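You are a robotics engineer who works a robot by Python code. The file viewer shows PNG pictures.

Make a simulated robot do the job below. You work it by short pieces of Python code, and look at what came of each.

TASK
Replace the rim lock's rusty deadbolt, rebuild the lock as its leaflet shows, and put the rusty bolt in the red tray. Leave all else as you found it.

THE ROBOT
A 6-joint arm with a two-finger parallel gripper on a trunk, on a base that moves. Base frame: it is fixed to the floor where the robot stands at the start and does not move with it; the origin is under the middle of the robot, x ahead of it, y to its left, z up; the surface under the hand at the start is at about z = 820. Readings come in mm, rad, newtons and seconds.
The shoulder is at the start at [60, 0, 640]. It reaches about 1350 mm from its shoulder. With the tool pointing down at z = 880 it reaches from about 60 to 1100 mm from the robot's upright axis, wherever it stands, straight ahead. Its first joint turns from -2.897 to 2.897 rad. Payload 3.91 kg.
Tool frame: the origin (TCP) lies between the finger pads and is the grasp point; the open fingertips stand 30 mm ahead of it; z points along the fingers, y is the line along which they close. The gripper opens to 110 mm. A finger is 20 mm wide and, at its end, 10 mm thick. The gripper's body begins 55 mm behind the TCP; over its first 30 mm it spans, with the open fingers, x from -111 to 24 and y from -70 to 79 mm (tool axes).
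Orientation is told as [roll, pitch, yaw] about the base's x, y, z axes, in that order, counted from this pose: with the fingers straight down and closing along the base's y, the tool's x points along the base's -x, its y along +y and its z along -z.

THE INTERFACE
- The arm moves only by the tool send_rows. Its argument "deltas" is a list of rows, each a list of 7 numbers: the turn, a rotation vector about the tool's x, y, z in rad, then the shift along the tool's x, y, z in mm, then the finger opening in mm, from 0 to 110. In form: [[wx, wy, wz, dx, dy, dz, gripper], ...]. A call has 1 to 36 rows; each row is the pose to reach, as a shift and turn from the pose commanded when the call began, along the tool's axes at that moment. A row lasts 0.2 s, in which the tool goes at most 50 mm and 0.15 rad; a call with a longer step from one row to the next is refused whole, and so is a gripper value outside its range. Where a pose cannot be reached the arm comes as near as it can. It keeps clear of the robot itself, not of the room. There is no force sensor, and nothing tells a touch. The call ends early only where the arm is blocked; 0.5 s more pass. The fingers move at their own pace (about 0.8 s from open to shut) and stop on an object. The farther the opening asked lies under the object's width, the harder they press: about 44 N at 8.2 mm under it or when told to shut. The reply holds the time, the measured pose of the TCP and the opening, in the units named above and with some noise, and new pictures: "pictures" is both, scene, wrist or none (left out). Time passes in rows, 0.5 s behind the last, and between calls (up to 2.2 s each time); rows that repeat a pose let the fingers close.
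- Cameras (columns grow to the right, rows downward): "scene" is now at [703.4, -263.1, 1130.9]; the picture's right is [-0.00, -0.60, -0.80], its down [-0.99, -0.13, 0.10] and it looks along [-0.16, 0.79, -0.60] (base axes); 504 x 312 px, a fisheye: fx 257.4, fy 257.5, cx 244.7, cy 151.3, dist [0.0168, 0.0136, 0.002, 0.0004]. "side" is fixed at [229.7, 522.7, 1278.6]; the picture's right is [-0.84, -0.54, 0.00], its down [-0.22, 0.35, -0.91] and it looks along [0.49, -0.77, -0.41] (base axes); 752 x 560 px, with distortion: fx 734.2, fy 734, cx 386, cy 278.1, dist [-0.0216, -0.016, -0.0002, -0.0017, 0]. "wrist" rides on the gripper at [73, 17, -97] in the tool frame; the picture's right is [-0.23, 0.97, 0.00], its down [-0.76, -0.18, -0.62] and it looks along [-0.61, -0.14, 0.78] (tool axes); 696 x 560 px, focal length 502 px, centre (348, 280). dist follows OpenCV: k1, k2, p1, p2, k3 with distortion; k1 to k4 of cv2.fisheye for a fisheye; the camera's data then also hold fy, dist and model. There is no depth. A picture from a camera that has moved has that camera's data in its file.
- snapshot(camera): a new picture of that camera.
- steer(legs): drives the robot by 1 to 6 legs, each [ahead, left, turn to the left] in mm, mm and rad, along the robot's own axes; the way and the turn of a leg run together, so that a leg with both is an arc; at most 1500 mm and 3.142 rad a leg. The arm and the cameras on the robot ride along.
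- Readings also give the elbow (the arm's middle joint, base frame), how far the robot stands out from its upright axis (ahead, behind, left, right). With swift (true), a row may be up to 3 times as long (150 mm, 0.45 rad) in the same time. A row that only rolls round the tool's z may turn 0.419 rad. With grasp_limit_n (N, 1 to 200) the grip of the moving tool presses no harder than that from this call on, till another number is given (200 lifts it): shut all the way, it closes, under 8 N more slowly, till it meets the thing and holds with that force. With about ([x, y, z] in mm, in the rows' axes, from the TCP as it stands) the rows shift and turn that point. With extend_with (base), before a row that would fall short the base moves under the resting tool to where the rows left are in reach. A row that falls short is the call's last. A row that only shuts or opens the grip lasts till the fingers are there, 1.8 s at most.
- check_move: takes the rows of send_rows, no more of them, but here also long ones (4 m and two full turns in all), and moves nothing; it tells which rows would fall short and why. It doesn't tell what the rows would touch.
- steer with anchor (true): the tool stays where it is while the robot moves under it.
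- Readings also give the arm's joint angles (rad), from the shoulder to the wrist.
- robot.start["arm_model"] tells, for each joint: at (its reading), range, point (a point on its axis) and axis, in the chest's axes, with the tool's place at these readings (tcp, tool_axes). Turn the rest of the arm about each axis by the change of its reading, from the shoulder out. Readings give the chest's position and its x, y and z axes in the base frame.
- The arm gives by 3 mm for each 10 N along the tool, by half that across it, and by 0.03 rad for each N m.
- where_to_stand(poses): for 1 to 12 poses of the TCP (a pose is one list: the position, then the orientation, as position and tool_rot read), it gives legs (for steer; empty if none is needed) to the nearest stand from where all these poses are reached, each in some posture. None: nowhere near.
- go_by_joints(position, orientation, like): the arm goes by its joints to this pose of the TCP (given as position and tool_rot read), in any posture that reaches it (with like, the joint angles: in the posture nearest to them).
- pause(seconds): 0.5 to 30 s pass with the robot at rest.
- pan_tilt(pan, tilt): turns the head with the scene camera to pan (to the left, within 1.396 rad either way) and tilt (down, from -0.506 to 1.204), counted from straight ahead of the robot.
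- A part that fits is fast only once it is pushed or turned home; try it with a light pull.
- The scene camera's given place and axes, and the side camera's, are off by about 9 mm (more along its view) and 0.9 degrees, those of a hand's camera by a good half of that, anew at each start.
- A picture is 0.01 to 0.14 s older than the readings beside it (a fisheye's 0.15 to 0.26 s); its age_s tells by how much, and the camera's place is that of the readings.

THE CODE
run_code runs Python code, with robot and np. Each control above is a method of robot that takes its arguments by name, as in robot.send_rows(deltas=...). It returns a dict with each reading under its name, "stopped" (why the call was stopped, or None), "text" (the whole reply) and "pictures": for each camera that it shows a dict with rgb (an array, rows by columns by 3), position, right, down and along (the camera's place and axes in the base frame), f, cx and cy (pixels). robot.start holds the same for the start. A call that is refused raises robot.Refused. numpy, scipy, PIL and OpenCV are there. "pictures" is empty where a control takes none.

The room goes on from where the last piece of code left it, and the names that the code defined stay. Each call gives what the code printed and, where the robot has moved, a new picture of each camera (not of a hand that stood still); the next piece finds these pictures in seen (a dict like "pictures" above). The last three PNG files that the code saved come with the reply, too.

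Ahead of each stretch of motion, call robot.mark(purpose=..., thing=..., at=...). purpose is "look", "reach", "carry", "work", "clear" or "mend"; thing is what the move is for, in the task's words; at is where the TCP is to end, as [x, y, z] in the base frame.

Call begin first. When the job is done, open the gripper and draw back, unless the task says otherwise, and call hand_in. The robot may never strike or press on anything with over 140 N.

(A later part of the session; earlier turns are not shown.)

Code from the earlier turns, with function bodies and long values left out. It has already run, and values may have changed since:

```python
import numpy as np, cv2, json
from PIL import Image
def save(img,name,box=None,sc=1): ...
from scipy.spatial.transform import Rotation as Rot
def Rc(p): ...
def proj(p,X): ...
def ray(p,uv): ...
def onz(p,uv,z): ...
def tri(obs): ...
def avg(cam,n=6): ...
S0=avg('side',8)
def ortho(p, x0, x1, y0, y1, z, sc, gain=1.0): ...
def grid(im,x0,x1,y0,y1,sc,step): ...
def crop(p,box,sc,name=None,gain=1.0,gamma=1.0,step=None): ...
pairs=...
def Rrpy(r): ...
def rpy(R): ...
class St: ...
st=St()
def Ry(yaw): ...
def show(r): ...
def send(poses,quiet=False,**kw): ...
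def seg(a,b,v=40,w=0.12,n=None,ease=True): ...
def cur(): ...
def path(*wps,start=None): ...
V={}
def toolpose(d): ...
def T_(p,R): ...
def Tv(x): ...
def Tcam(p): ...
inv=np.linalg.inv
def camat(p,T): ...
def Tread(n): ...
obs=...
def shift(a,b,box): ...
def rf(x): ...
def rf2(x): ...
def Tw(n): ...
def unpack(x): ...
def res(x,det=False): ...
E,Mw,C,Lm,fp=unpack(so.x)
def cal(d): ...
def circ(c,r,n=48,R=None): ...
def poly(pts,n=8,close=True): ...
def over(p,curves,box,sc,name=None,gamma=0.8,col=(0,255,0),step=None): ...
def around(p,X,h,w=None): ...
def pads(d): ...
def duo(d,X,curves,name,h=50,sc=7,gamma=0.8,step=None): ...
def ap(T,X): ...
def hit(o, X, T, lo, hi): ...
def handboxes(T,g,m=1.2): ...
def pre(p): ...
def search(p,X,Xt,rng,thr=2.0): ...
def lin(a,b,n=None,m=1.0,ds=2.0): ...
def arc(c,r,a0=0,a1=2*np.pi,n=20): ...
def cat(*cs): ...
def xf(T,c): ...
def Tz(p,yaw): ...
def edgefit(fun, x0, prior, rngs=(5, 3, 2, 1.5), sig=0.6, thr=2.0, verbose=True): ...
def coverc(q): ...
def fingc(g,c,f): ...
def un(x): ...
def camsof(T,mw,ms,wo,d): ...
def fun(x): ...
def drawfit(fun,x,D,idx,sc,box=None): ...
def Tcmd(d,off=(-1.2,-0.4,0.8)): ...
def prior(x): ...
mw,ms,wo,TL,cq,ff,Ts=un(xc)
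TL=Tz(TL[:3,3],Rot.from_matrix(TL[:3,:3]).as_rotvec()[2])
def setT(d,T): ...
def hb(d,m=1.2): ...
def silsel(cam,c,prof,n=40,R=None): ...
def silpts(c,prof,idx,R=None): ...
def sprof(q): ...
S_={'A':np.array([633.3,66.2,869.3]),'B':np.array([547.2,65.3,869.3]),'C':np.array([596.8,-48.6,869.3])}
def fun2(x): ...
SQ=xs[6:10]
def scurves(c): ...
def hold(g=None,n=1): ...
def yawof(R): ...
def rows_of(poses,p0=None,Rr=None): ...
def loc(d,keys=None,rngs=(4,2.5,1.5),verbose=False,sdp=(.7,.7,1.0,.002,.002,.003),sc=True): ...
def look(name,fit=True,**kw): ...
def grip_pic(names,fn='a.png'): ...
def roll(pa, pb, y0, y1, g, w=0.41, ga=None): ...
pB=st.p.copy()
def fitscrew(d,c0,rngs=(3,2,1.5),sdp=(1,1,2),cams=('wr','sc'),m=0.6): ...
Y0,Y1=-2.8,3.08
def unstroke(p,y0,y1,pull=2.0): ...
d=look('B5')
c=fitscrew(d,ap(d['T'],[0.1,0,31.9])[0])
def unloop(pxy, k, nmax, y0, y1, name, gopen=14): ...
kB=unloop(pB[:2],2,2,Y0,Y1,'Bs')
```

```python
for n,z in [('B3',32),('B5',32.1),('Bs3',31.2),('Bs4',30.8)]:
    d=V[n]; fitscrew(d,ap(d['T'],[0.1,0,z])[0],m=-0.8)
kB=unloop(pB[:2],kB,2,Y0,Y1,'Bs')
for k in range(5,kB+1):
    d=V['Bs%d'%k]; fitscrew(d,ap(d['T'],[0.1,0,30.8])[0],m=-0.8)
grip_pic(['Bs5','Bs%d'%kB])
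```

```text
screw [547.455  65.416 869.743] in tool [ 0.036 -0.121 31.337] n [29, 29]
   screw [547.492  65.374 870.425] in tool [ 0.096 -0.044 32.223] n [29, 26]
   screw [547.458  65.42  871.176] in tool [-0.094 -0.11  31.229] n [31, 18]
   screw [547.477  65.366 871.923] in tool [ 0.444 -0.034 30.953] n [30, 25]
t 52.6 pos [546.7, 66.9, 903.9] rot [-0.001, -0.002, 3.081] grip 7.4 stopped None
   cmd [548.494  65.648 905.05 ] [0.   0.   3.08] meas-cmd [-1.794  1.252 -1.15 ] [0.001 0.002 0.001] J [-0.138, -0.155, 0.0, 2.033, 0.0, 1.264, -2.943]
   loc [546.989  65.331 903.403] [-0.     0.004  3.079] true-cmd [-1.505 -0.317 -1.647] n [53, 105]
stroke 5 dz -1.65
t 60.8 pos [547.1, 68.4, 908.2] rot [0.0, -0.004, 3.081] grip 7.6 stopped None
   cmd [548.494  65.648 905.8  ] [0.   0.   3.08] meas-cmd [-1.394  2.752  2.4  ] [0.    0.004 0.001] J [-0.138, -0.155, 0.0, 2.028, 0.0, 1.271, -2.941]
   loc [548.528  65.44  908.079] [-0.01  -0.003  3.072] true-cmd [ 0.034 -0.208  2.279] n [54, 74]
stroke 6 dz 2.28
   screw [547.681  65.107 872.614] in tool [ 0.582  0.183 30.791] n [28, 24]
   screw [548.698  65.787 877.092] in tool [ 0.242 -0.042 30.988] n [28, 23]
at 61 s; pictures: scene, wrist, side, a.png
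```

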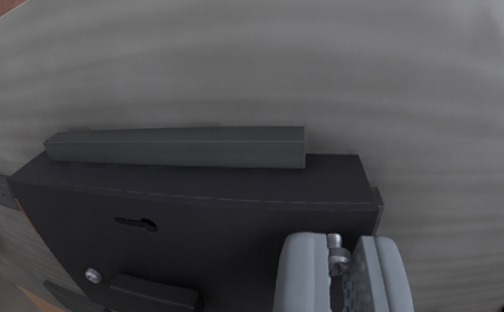

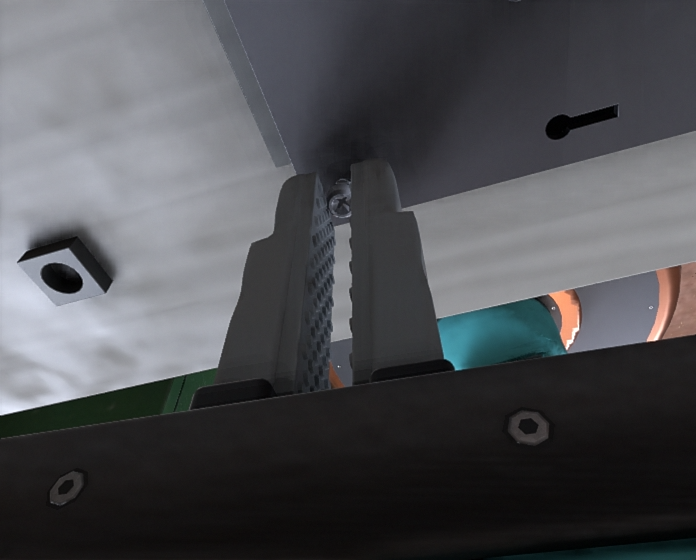

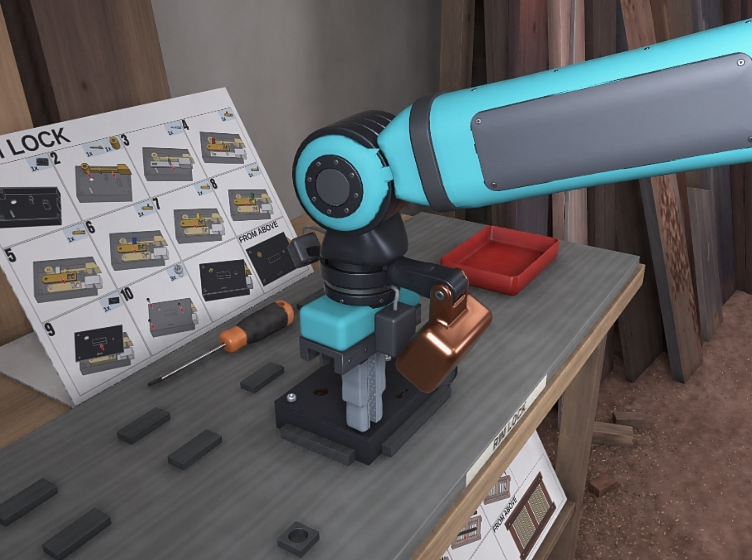

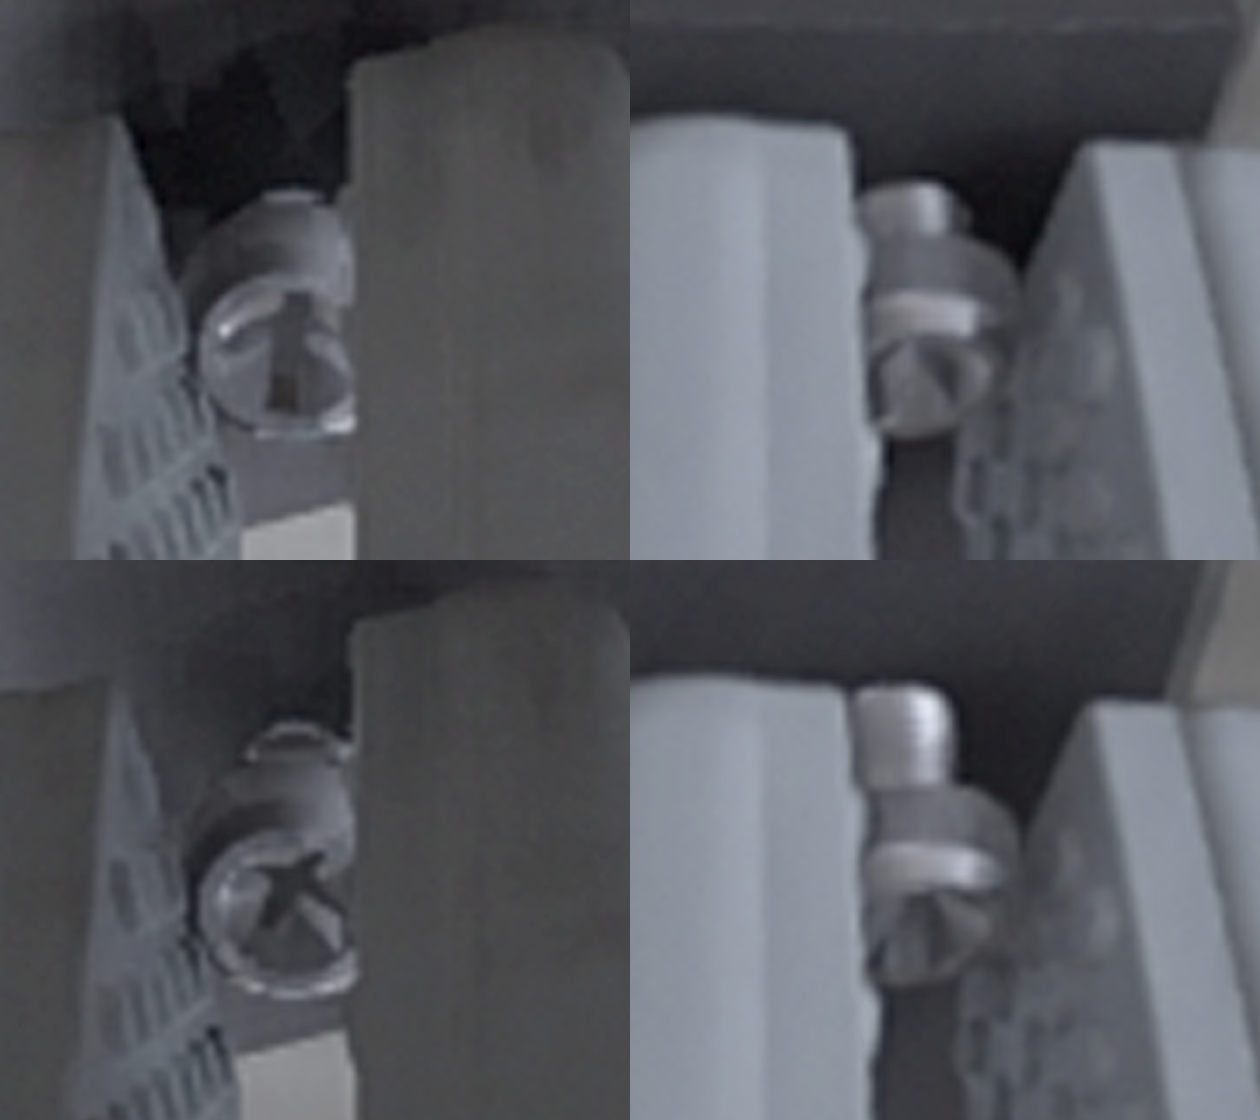

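```python
d=V['Bs6']; print(d['read'])
c=fitscrew(d,ap(d['T'],[0.1,0,30.8])[0],m=-0.8)
duo(d,c,[circ(S_['B'],2.75),(circ(c-[0,0,8],2.5),(255,255,0))]+scurves(c),'a.png',h=36,sc=10,gamma=0.55); duo(d,c,[],'b.png',h=36,sc=10,gamma=0.55,step=10)
f,x,D=d['fit']; Image.fromarray(drawfit(f,x,D,[1],3)).save('c.png')
```

```text
{'stopped': None, 'text': "t: 60.8\nposition: [547.1, 68.4, 908.2]\ntool_rot: [0.0, -0.004, 3.081]\ngripper_width: 7.6\njoint angles: [-0.138, -0.155, 0.0, 2.028, 0.0, 1.271, -2.941]\nelbow: [17.8, -5.3, 1234.7]\njoints allow a turn about the tool's z of: [5.934, 0.0]\nrobot x, y, heading: [-1.1, -0.1, 0.004]\nstands out: [648.0, 305.0, 305.0, 305.0]\nchest position: [60.9, -1.0, 638.8]\nchest axes: [[1.0, 0.0, -0.0022], [0.0, 1.0, -0.0002], [0.0022, 0.0002, 1.0]]\nhead pan, tilt: [0.176, 0.531]", 't': 60.8, 'position': [547.1, 68.4, 908.2], 'tool_rot': [0.0, -0.004, 3.081], 'gripper_width': 7.6, 'joint angles': [-0.138, -0.155, 0.0, 2.028, 0.0, 1.271, -2.941], 'elbow': [17.8, -5.3, 1234.7], "joints allow a turn about the tool's z of": [5.934, 0.0], 'robot x, y, heading': [-1.1, -0.1, 0.004], 'stands out': [648.0, 305.0, 305.0, 305.0], 'chest position': [60.9, -1.0, 638.8], 'chest axes': [[1.0, 0.0, -0.0022], [0.0, 1.0, -0.0002], [0.0022, 0.0002, 1.0]], 'head pan, tilt': [0.176, 0.531]}
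   screw [548.698  65.787 877.092] in tool [ 0.242 -0.042 30.988] n [28, 23]
at 61 s; pictures: a.png, b.png, c.png
```

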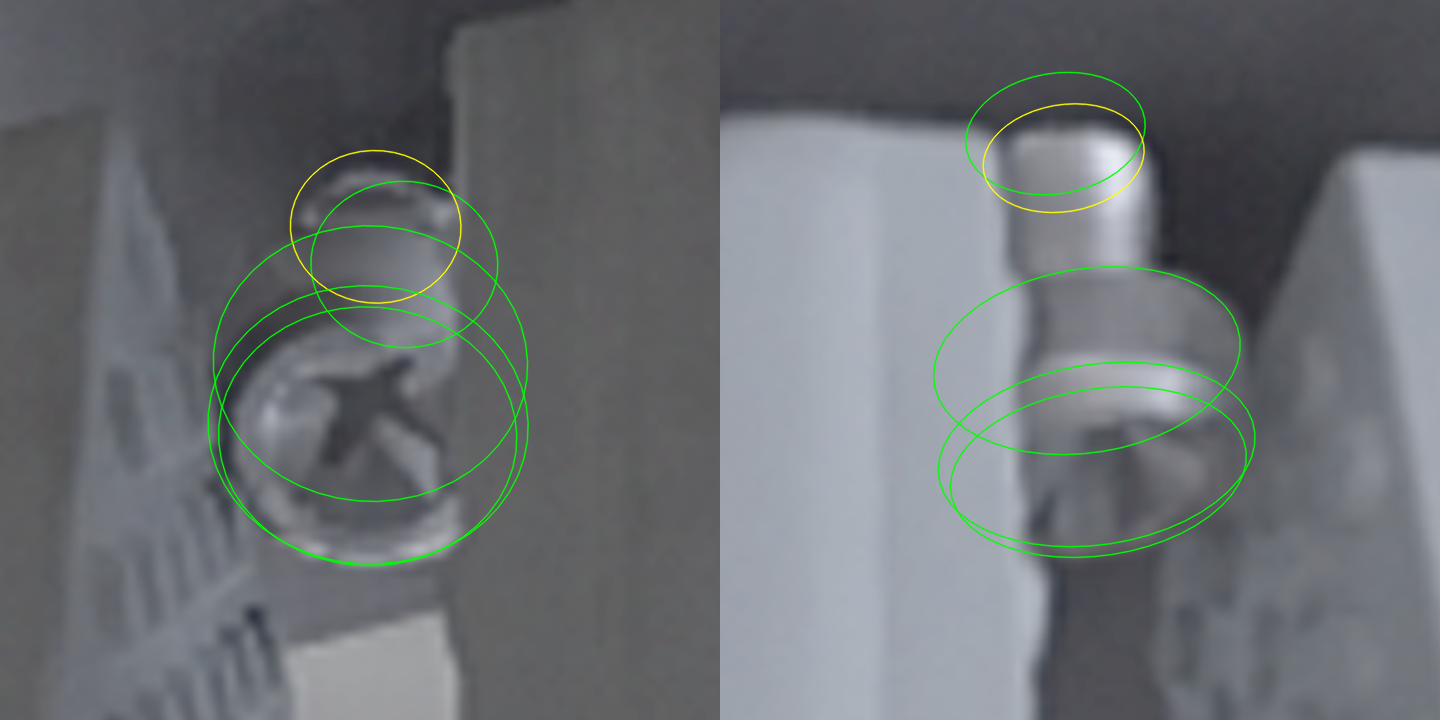

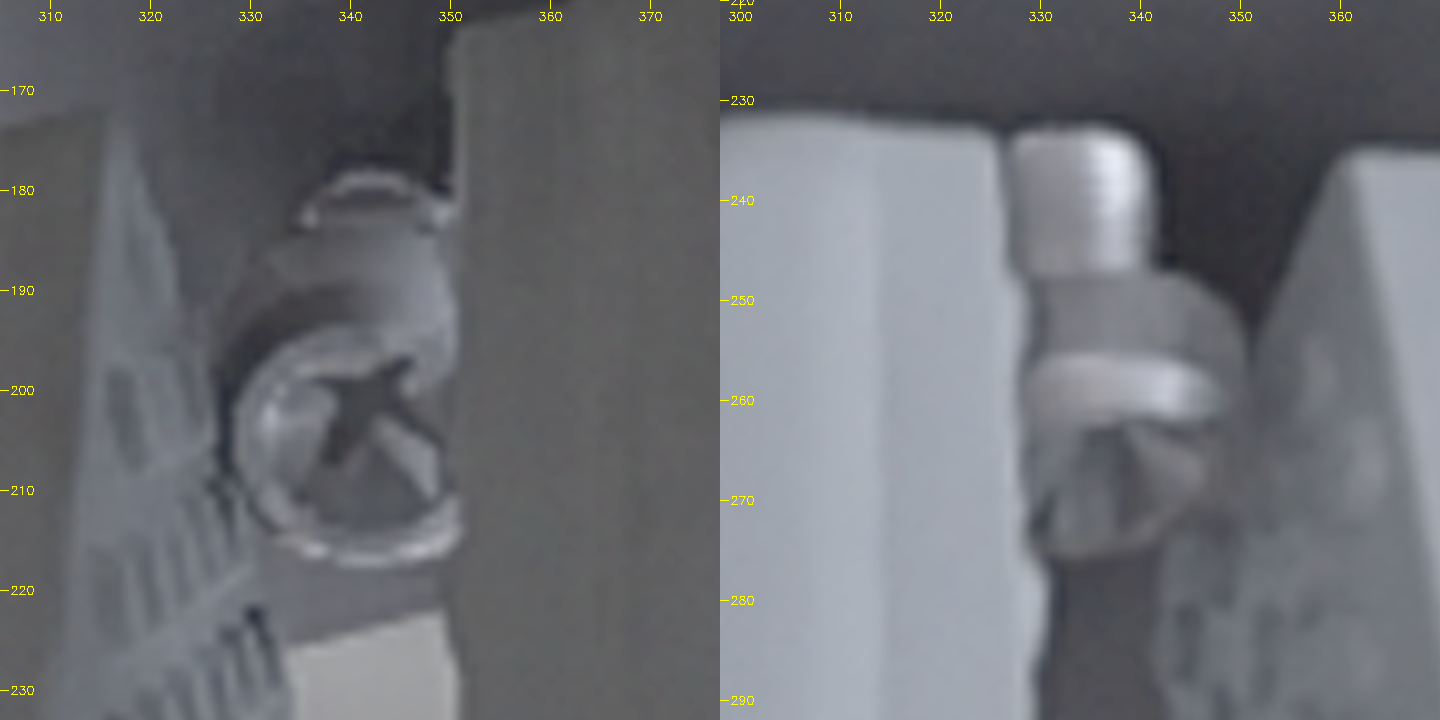

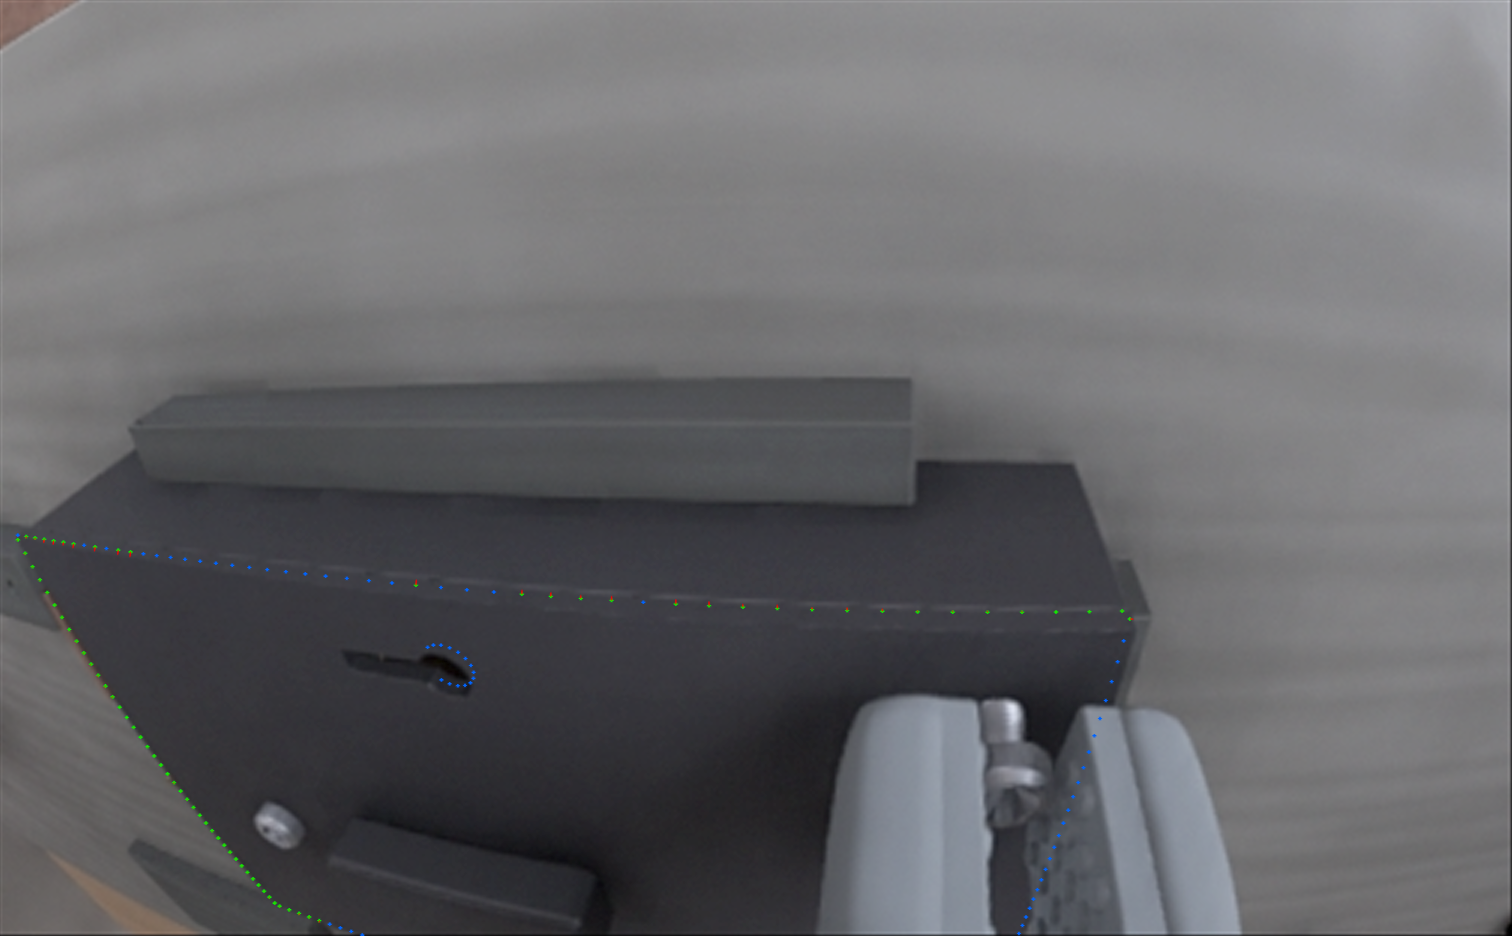

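```python
st.last=robot.pause(seconds=0.5); show(st.last)
def coverc2(q,TLi,o):
    # only edges that are silhouettes from camera place o (lock frame), plus holes
    hx,hy=q[0],q[1]; c=[]
    if o[1]<hy-3: c.append(lin((-hx,hy,0),(hx,hy,0),40))
    if o[0]<hx-3: c.append(lin((hx,hy,0),(hx,-hy,0),50))
    if o[1]>-hy+3: c.append(lin((hx,-hy,0),(-hx,-hy,0),40))
    if o[0]>-hx+3: c.append(lin((-hx,-hy,0),(-hx,hy,0),50))
    c+=[arc((q[2],q[3],0),q[4],n=24),arc((q[5],q[6],0),q[7],-0.8,np.pi+0.8,n=20)]
    return xf(TLi,cat(*c))
d=look('Bs6b',fit=False)
for c,bx in [('scene',(30,110,320,200)),('wrist',(10,230,120,310)),('wrist',(530,100,630,150))]:
    print(c,bx,shift(V['Bs6'][c],V['Bs6b'][c],bx))
# side camera: refit to the lock frame
obsS=obs[('L0','side')]
Xs=[ap(TL,[-cq[0],cq[1],0])[0],ap(TL,[cq[0],cq[1],0])[0],ap(TL,[cq[0],-cq[1],0])[0],ap(TL,[-cq[0],-cq[1],0])[0]]
si=camat(S0,Tcam(S0)@E['side']); print(proj(si,Xs))
b=(440,880,-520,460)
Image.fromarray(grid(ortho(si,*b,837,1.5,1.4),*b,1.5,50)).save('a.png')
print(onz(si,[pairs[k][0] for k in ['h1','h2','h3']],849.2))
for k in ['h1']: print(tri([(si,pairs[k][0]),(V['L2']['wr'],(61.8,174))]))
crop(V['L2']['wrist'],(0,120,130,230),10,'b.png',step=10);
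```

```text
t 61.3 pos [547.1, 68.4, 908.3] rot [0.0, -0.004, 3.079] grip 7.6 stopped None
   cmd [548.494  65.648 905.8  ] [0.   0.   3.08] meas-cmd [-1.394  2.752  2.5  ] [ 0.     0.004 -0.001] J [-0.138, -0.155, 0.0, 2.028, 0.0, 1.271, -2.941]
scene (30, 110, 320, 200) (array([-0.179, -0.875]), 0.996)
wrist (10, 230, 120, 310) (array([ 0.099, -0.05 ]), 1.0)
wrist (530, 100, 630, 150) (array([-0.115, -0.226]), 0.999)
[[368.146 438.298]
 [273.865 400.489]
 [365.218 333.201]
 [450.887 360.532]]
[[ 572.556 -154.467  849.2  ]
 [ 573.356 -190.961  849.2  ]
 [ 573.737 -227.     849.2  ]]
(array([ 572.305, -153.19 ,  849.898]), [0.35, 0.35])
at 61 s; pictures: scene, wrist, side, a.png, b.png
```

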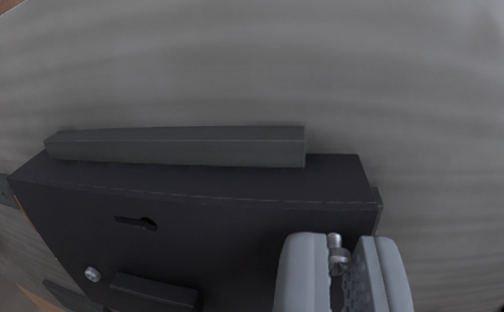

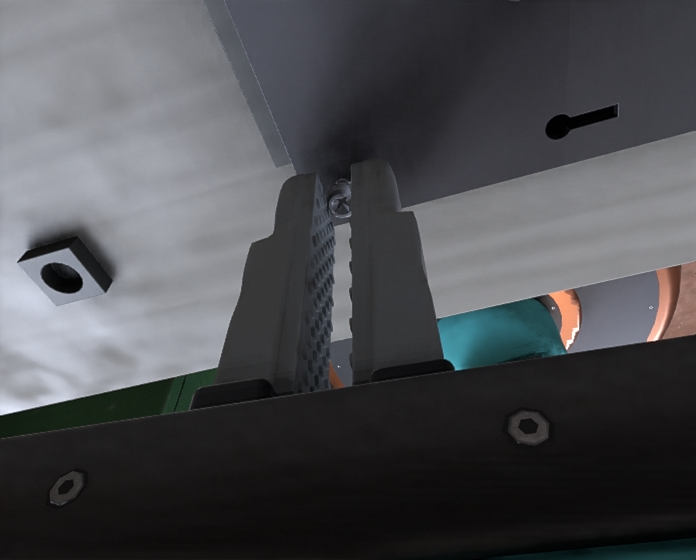

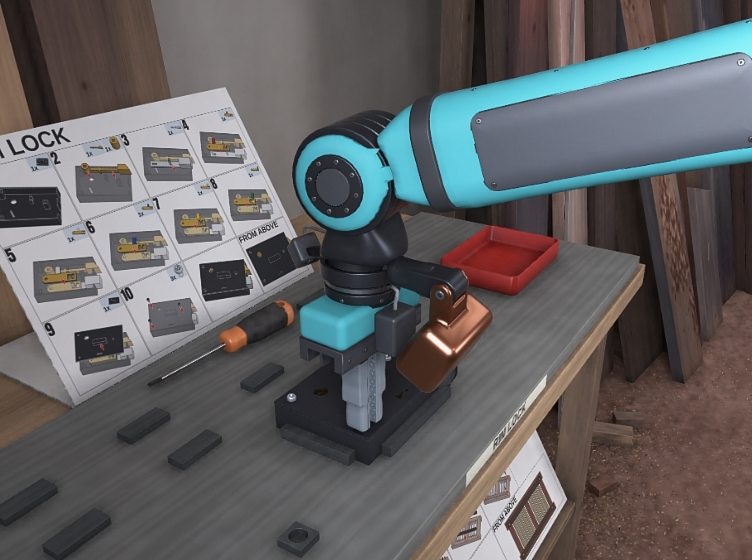

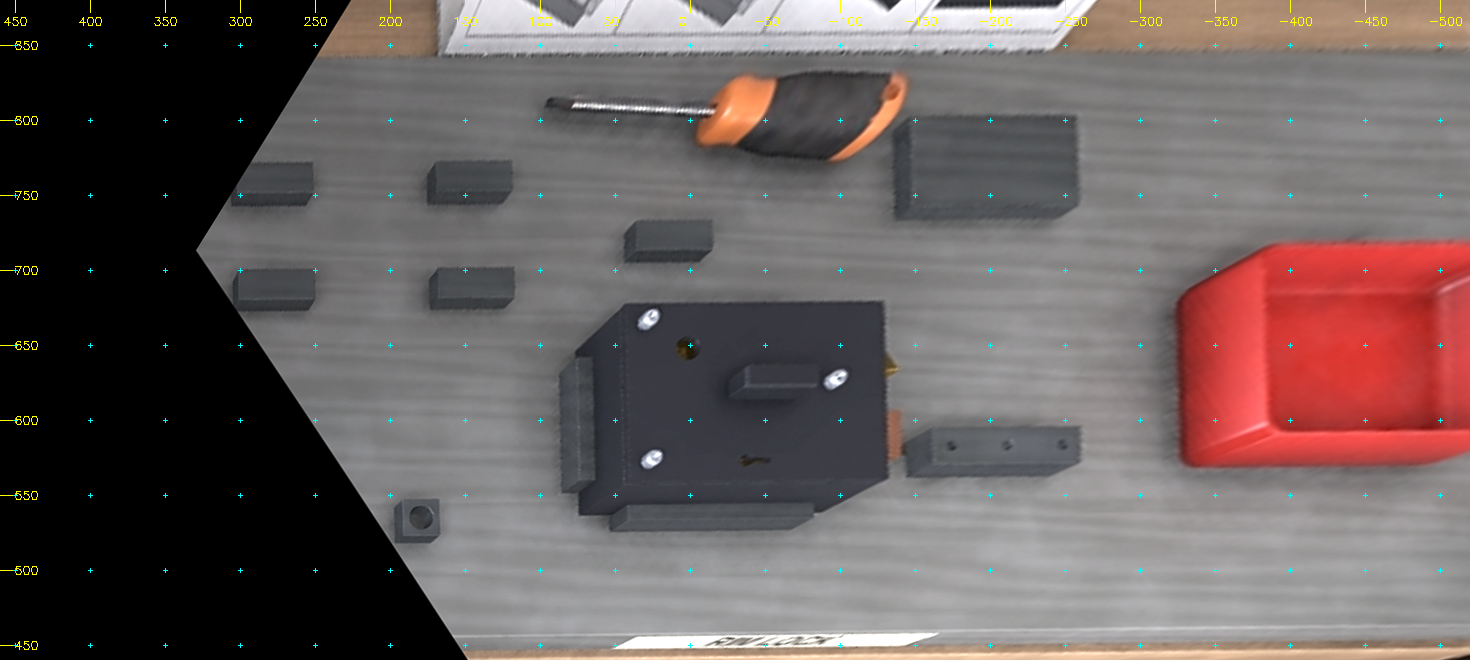

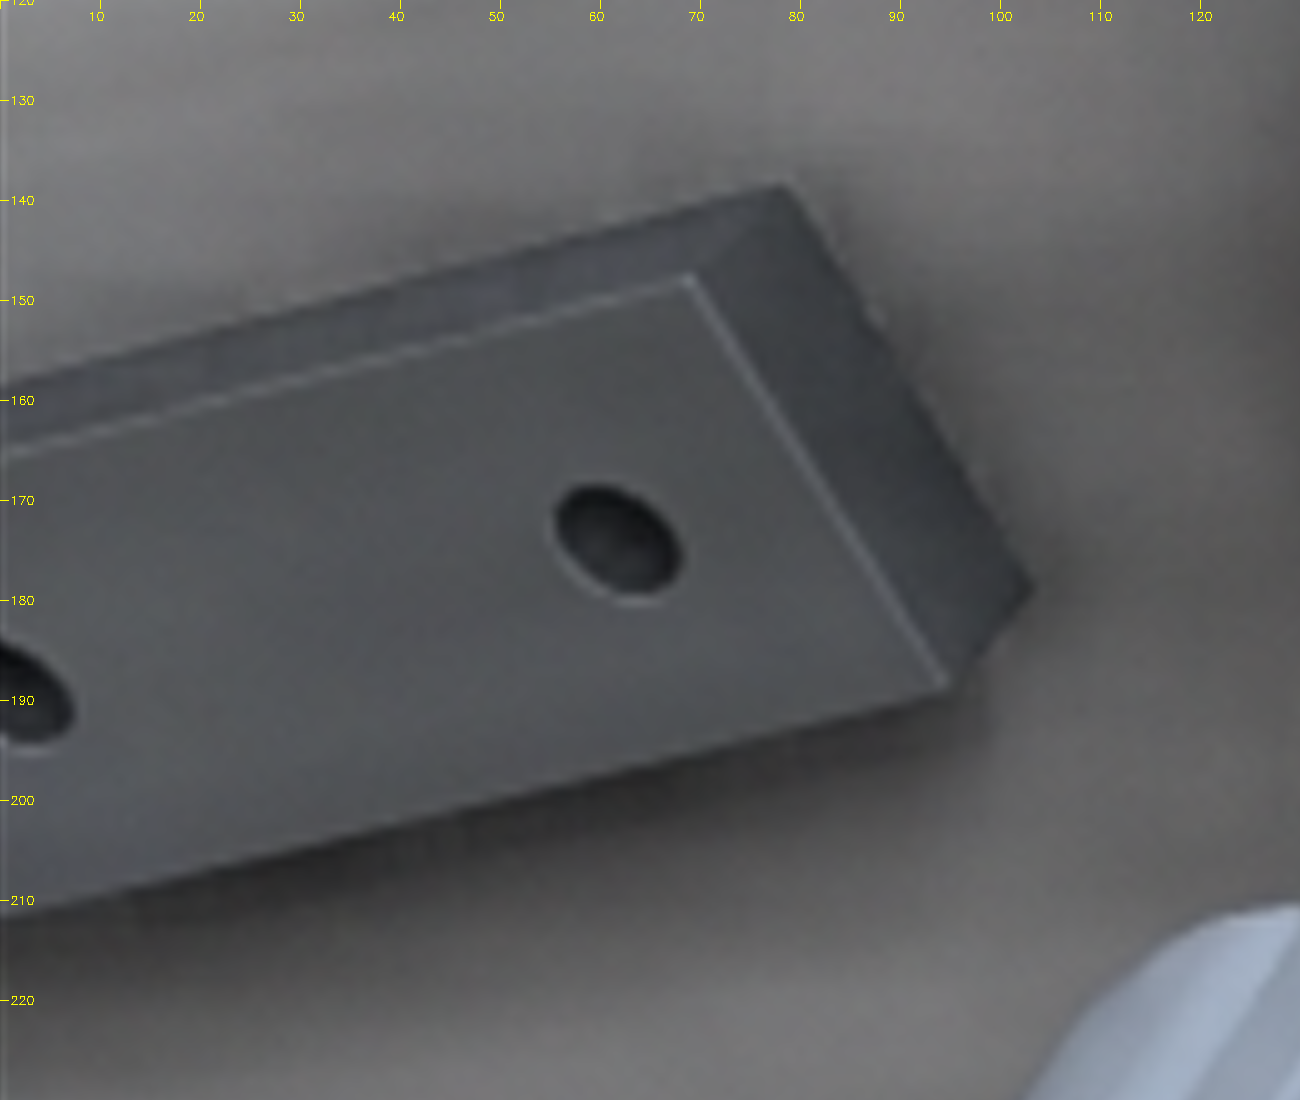

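```python
def fillet(pts,r):
    pts=[np.array(p,float) for p in pts]; out=[pts[0]]
    for a,b,c in zip(pts[:-2],pts[1:-1],pts[2:]):
        la,lc=np.linalg.norm(a-b),np.linalg.norm(c-b)
        if la<1e-6 or lc<1e-6: continue
        A=b+(a-b)*min(r,la*0.5)/la; C_=b+(c-b)*min(r,lc*0.5)/lc
        for t in np.linspace(0,1,12): out.append((1-t)**2*A+2*t*(1-t)*b+t*t*C_)
    out.append(pts[-1]); return np.array(out)
def flow(pts,yaw1=None,g1=None,r=30,v=38,v0=7,v1=7,rs=(0.0,0.0),gs=(0.0,0.0),R1=None,yaw0=None,start=None):
    # smooth path through pts; rs: mm at the start/end without turning; gs: same for the opening
    p0,Ra,g0=start or cur(); P_=fillet([p0]+list(pts),r); S=np.r_[0,np.cumsum(np.linalg.norm(np.diff(P_,axis=0),axis=1))]; Lt=S[-1]
    if R1 is not None: rv=Rot.from_matrix(R1@Ra.T).as_rotvec()
    elif yaw1 is None: rv=np.zeros(3)
    else: rv=np.array([0,0,yaw1-(yawof(Ra) if yaw0 is None else yaw0)])
    g1=g0 if g1 is None else g1; ang=np.linalg.norm(rv)
    s_=np.linspace(0,Lt,2000); sp=np.minimum(v,np.minimum(np.sqrt(v0**2+14*s_),np.sqrt(v1**2+10*(Lt-s_))))
    inr=(s_>=rs[0])&(s_<=Lt-rs[1]); lo,hi=0.0,v
    def tt(cap): return np.r_[0,np.cumsum(np.diff(s_)/np.where(inr,np.minimum(sp,cap),sp)[1:])]
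    cap=v
    while True:
        t=tt(cap); ta,tb=t[inr][0],t[inr][-1]
        if ang/(tb-ta)<=0.143: break
        cap*=0.97
    n=int(np.ceil(t[-1])); out=[]
    for i in range(1,n+1):
        ti=t[-1]*i/n; si_=np.interp(ti,t,s_); u=np.clip((ti-ta)/(tb-ta),0,1); ug=np.clip((si_-gs[0])/max(1e-6,Lt-gs[0]-gs[1]),0,1)
        out.append((np.array([np.interp(si_,S,P_[:,k]) for k in range(3)]),Rot.from_rotvec(rv*u).as_matrix()@Ra,g0+(g1-g0)*ug))
    return out
H_=[np.array([572.4,-153.6,849.6]),np.array([572.8,-190,849.6]),np.array([573.2,-226.4,849.6])]
tgt=H_[2]+[0,0,44]-st.off
robot.mark(purpose='carry',thing='first cover screw, to the screw holder',at=(H_[2]+[0,0,32]).tolist())
ps=flow([np.r_[st.p[:2],940],np.r_[tgt[:2],940],tgt],yaw1=0.0,yaw0=3.08,r=35,rs=(6,4))
print(len(ps)); send(ps)
d=look('H3a',fit=False)
duo(d,H_[2]+[0,0,5],[circ(h,2.9) for h in H_],'a.png',h=50,sc=7,gamma=0.7,step=10);
```

```text
23
t 66.9 pos [573.4, -225.1, 894.1] rot [0.001, 0.001, 0.001] grip 7.6 stopped None
   cmd [ 574.4  -226.05  893.2 ] [0. 0. 0.] meas-cmd [-1.    0.95  0.9 ] [0.001 0.001 0.001] J [0.414, -0.035, 0.0, 1.934, 0.002, 1.243, -0.415]
at 67 s; pictures: scene, wrist, side, a.png
```

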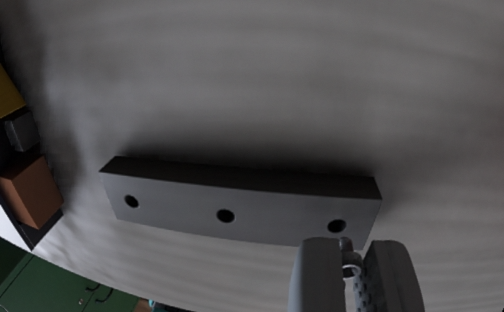

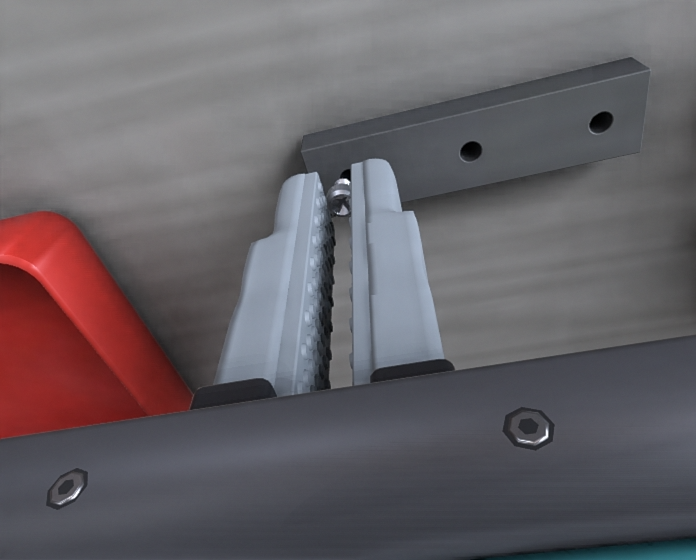

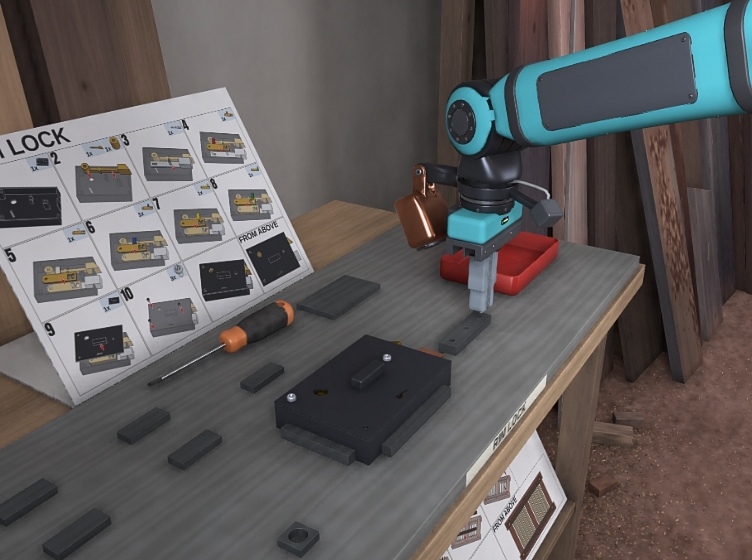

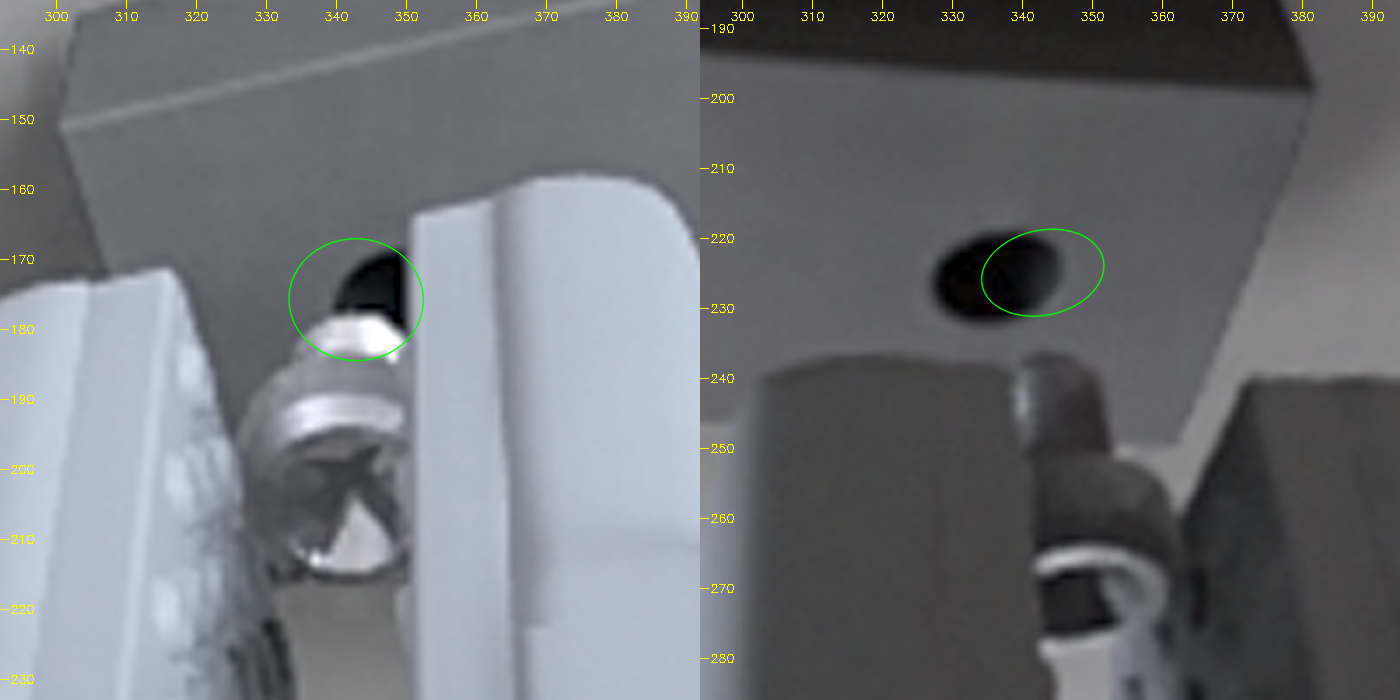

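```python
def setT(d,T):
    d['T']=T; Ts_=T@ms; Ts_[:3,3]+=T[:3,:3]@d['so'] if 'so' in d else wo
    d['wr']=camat(d['wrist'],T@mw); d['sc']=camat(d['scene'],Ts_); return d
def camsT(d,T):
    Ts_=T@ms; Ts_[:3,3]+=T[:3,:3]@d['so'] if 'so' in d else wo
    return camat(d['wrist'],T@mw),camat(d['scene'],Ts_)
def fingfit(d,verbose=True):
    g=d['read']['gripper_width']; h=g/2+ff[0]; w=10+ff[1]; T=d['T']; s0=T[:3,:3].T@wo
    cs=[]
    for sg in (1,-1):
        cs+=[lin((-w,sg*h,30),(-w,sg*(h+3.2),30),6,m=0.7)]
    cs+=[lin((-w,h,30),(-w,h,26.5),5,m=0.6),lin((-w,-h,30),(-w+7,-h,30),7,m=0.7)]
    cv_=cat(*cs)
    def f(x):
        Ts_=ms.copy(); Ts_[:3,3]+=np.r_[x,0]; return [(camat(d['scene'],Ts_),cv_,[])]
    # coarse search first
    best=None
    for dx in np.arange(-1.6,1.61,0.4):
        for dy in np.arange(-1.6,1.61,0.4):
            x=s0[:2]+[dx,dy]; q,n,ok,b=search(f(x)[0][0],*cv_,1.0,1.0); sc_=(np.minimum(b,10)*ok).sum()-3*(dx*dx+dy*dy)
            if best is None or sc_>best[0]: best=(sc_,x)
    x,sd,D=edgefit(f,best[1],lambda x:(x-s0[:2])/1.5,rngs=(2,1.5),verbose=False,thr=1.0)
    d['so']=np.r_[x,0]; setT(d,T)
    if verbose: print('   scene offset (world)',T[:3,:3]@d['so'],'n',int(D[0][2].sum()))
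for n in ['L3','L5','B0','B4','B5','Bs6b','H3a']: fingfit(V[n])
d=V['H3a']
def holderc(x):
    T=Tz(x[:3],x[3]); return xf(T,cat(*[arc((0,k*x[4],0),x[5],n=24) for k in (-1,0,1)]))
x0=np.array([572.8,-188.3,849.6,0.01,36,3.0])
f=lambda x:[(d[c],holderc(x),hb(d)+[(d['T'],(-4.8,-4.8,26),(4.8,4.8,31)),(d['T'],(-3,-3,26),(3,3,38.5))]) for c in ['wr','sc']]
xh,sd,D=edgefit(f,x0,lambda x:(x-x0)/np.array([3,3,3,.02,2,1]),rngs=(7,4,2,1.5)); print(xh,sd)
H_=[ap(Tz(xh[:3],xh[3]),[0,k*xh[4],0])[0] for k in (1,0,-1)]; print(H_)
def sprof2(Ls=7.0): return [(2.0,-Ls),(2.45,-Ls+0.5),(2.45,0)]
def fitheld(d,z0=31,Ls=7.0):
    T=d['T']; Rf=np.diag([1.,-1,-1])
    def pose(x): return T@T_(x[:3],Rot.from_rotvec([x[3],x[4],0]).as_matrix()@Rf)
    x0=np.array([0.1,0,z0,0,0,Ls]); P0=pose(x0); sel=[]
    for c in ['wr','sc']:
        sel.append((c,0,silsel(d[c],P0[:3,3],sprof(SQ),R=P0[:3,:3])))
        idx=[e for e in silsel(d[c],P0[:3,3],sprof2(Ls),R=P0[:3,:3]) if e[0]<2]; sel.append((c,1,idx))
    def f(x):
        P_=pose(x); o=[]
        for c,k,idx in sel:
            o.append((d[c],silpts(P_[:3,3],sprof(SQ) if k==0 else sprof2(x[5]),idx,P_[:3,:3]),hb(d,-0.5)+([(P0,(-3.8,-3.8,0),(3.8,3.8,3.5))] if k else [])))
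        return o
    x,sd,D=edgefit(f,x0,lambda x:(x-x0)/np.array([1,.15,2,.05,.01,0.3]),rngs=(3,2,1.5),verbose=False)
    P_=pose(x); tip=ap(P_,[0,0,-x[5]])[0]
    print('   held',x,'tip tool',ap(inv(T),tip)[0],'tip',tip,[int(e[2].sum()) for e in D])
    return tip,[circ(ap(P_,[0,0,z])[0],r,R=P_[:3,:3]) for r,z in sprof(SQ)[::2]+sprof2(x[5])[:2]]
tip,cv_=fitheld(d)
duo(d,H_[2]+[0,0,5],[circ(h,xh[5]) for h in H_]+cv_+pads(d),'a.png',h=40,sc=9,gamma=0.7);
```

```text
scene offset (world) [0.337 1.502 0.004] n 24
   scene offset (world) [0.539 2.107 0.   ] n 24
   scene offset (world) [0.405 2.161 0.001] n 24
   scene offset (world) [ 0.439  2.172 -0.007] n 24
   scene offset (world) [0.6   2.313 0.004] n 24
   scene offset (world) [0.62  2.316 0.   ] n 24
   scene offset (world) [ 1.075  1.806 -0.001] n 24
n/med [(50, 0.21), (71, 0.33)]
[ 573.745 -188.253  850.266    0.007   36.117    2.968] [0.034 0.034 0.052 0.001 0.045 0.023]
[array([ 573.496, -152.137,  850.266]), array([ 573.745, -188.253,  850.266]), array([ 573.994, -224.369,  850.266])]
   held [ 0.328  0.081 31.007 -0.004 -0.004  7.407] tip tool [ 0.299  0.109 38.413] tip [ 572.863 -226.29   855.687] [18, 16, 21, 16]
at 67 s; pictures: a.png
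```

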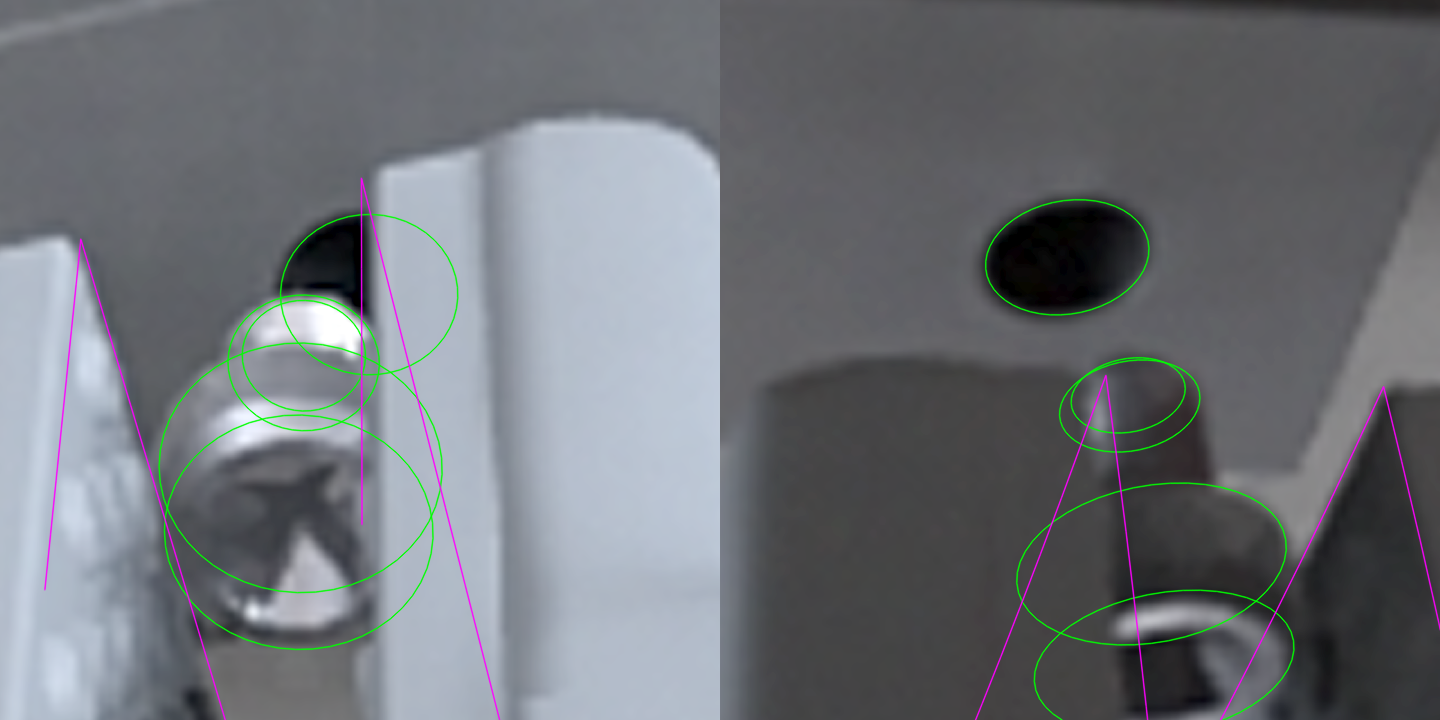

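```python
dxy=(H_[2]-tip)[:2]; zo=d['T'][2,3]-st.p[2]
p1=np.r_[st.p[:2]+dxy,st.p[2]-2.5]; p2=np.r_[p1[:2],H_[2][2]+32.5-zo]
send(path((p1,None,None,dict(n=2)),(p2,None,None,dict(n=3))))
d=look('H3b',fit=False); fingfit(d); tip,cv_=fitheld(d); grip_pic(['H3a','H3b'])
```

```text
t 68.5 pos [575.6, -222.7, 882.6] rot [0.001, 0.001, 0.001] grip 7.6 stopped None
   cmd [ 575.531 -224.129  881.866] [0. 0. 0.] meas-cmd [0.069 1.429 0.734] [0.001 0.001 0.001] J [0.41, -0.031, 0.0, 1.95, 0.002, 1.222, -0.414]
   scene offset (world) [ 0.997  1.517 -0.001] n 24
   held [ 0.108 -0.17  31.361  0.06  -0.002  7.3  ] tip tool [ 0.094 -0.611 38.647] tip [ 574.197 -225.089  843.953] [27, 14, 22, 16]
at 69 s; pictures: scene, wrist, side, a.png
```

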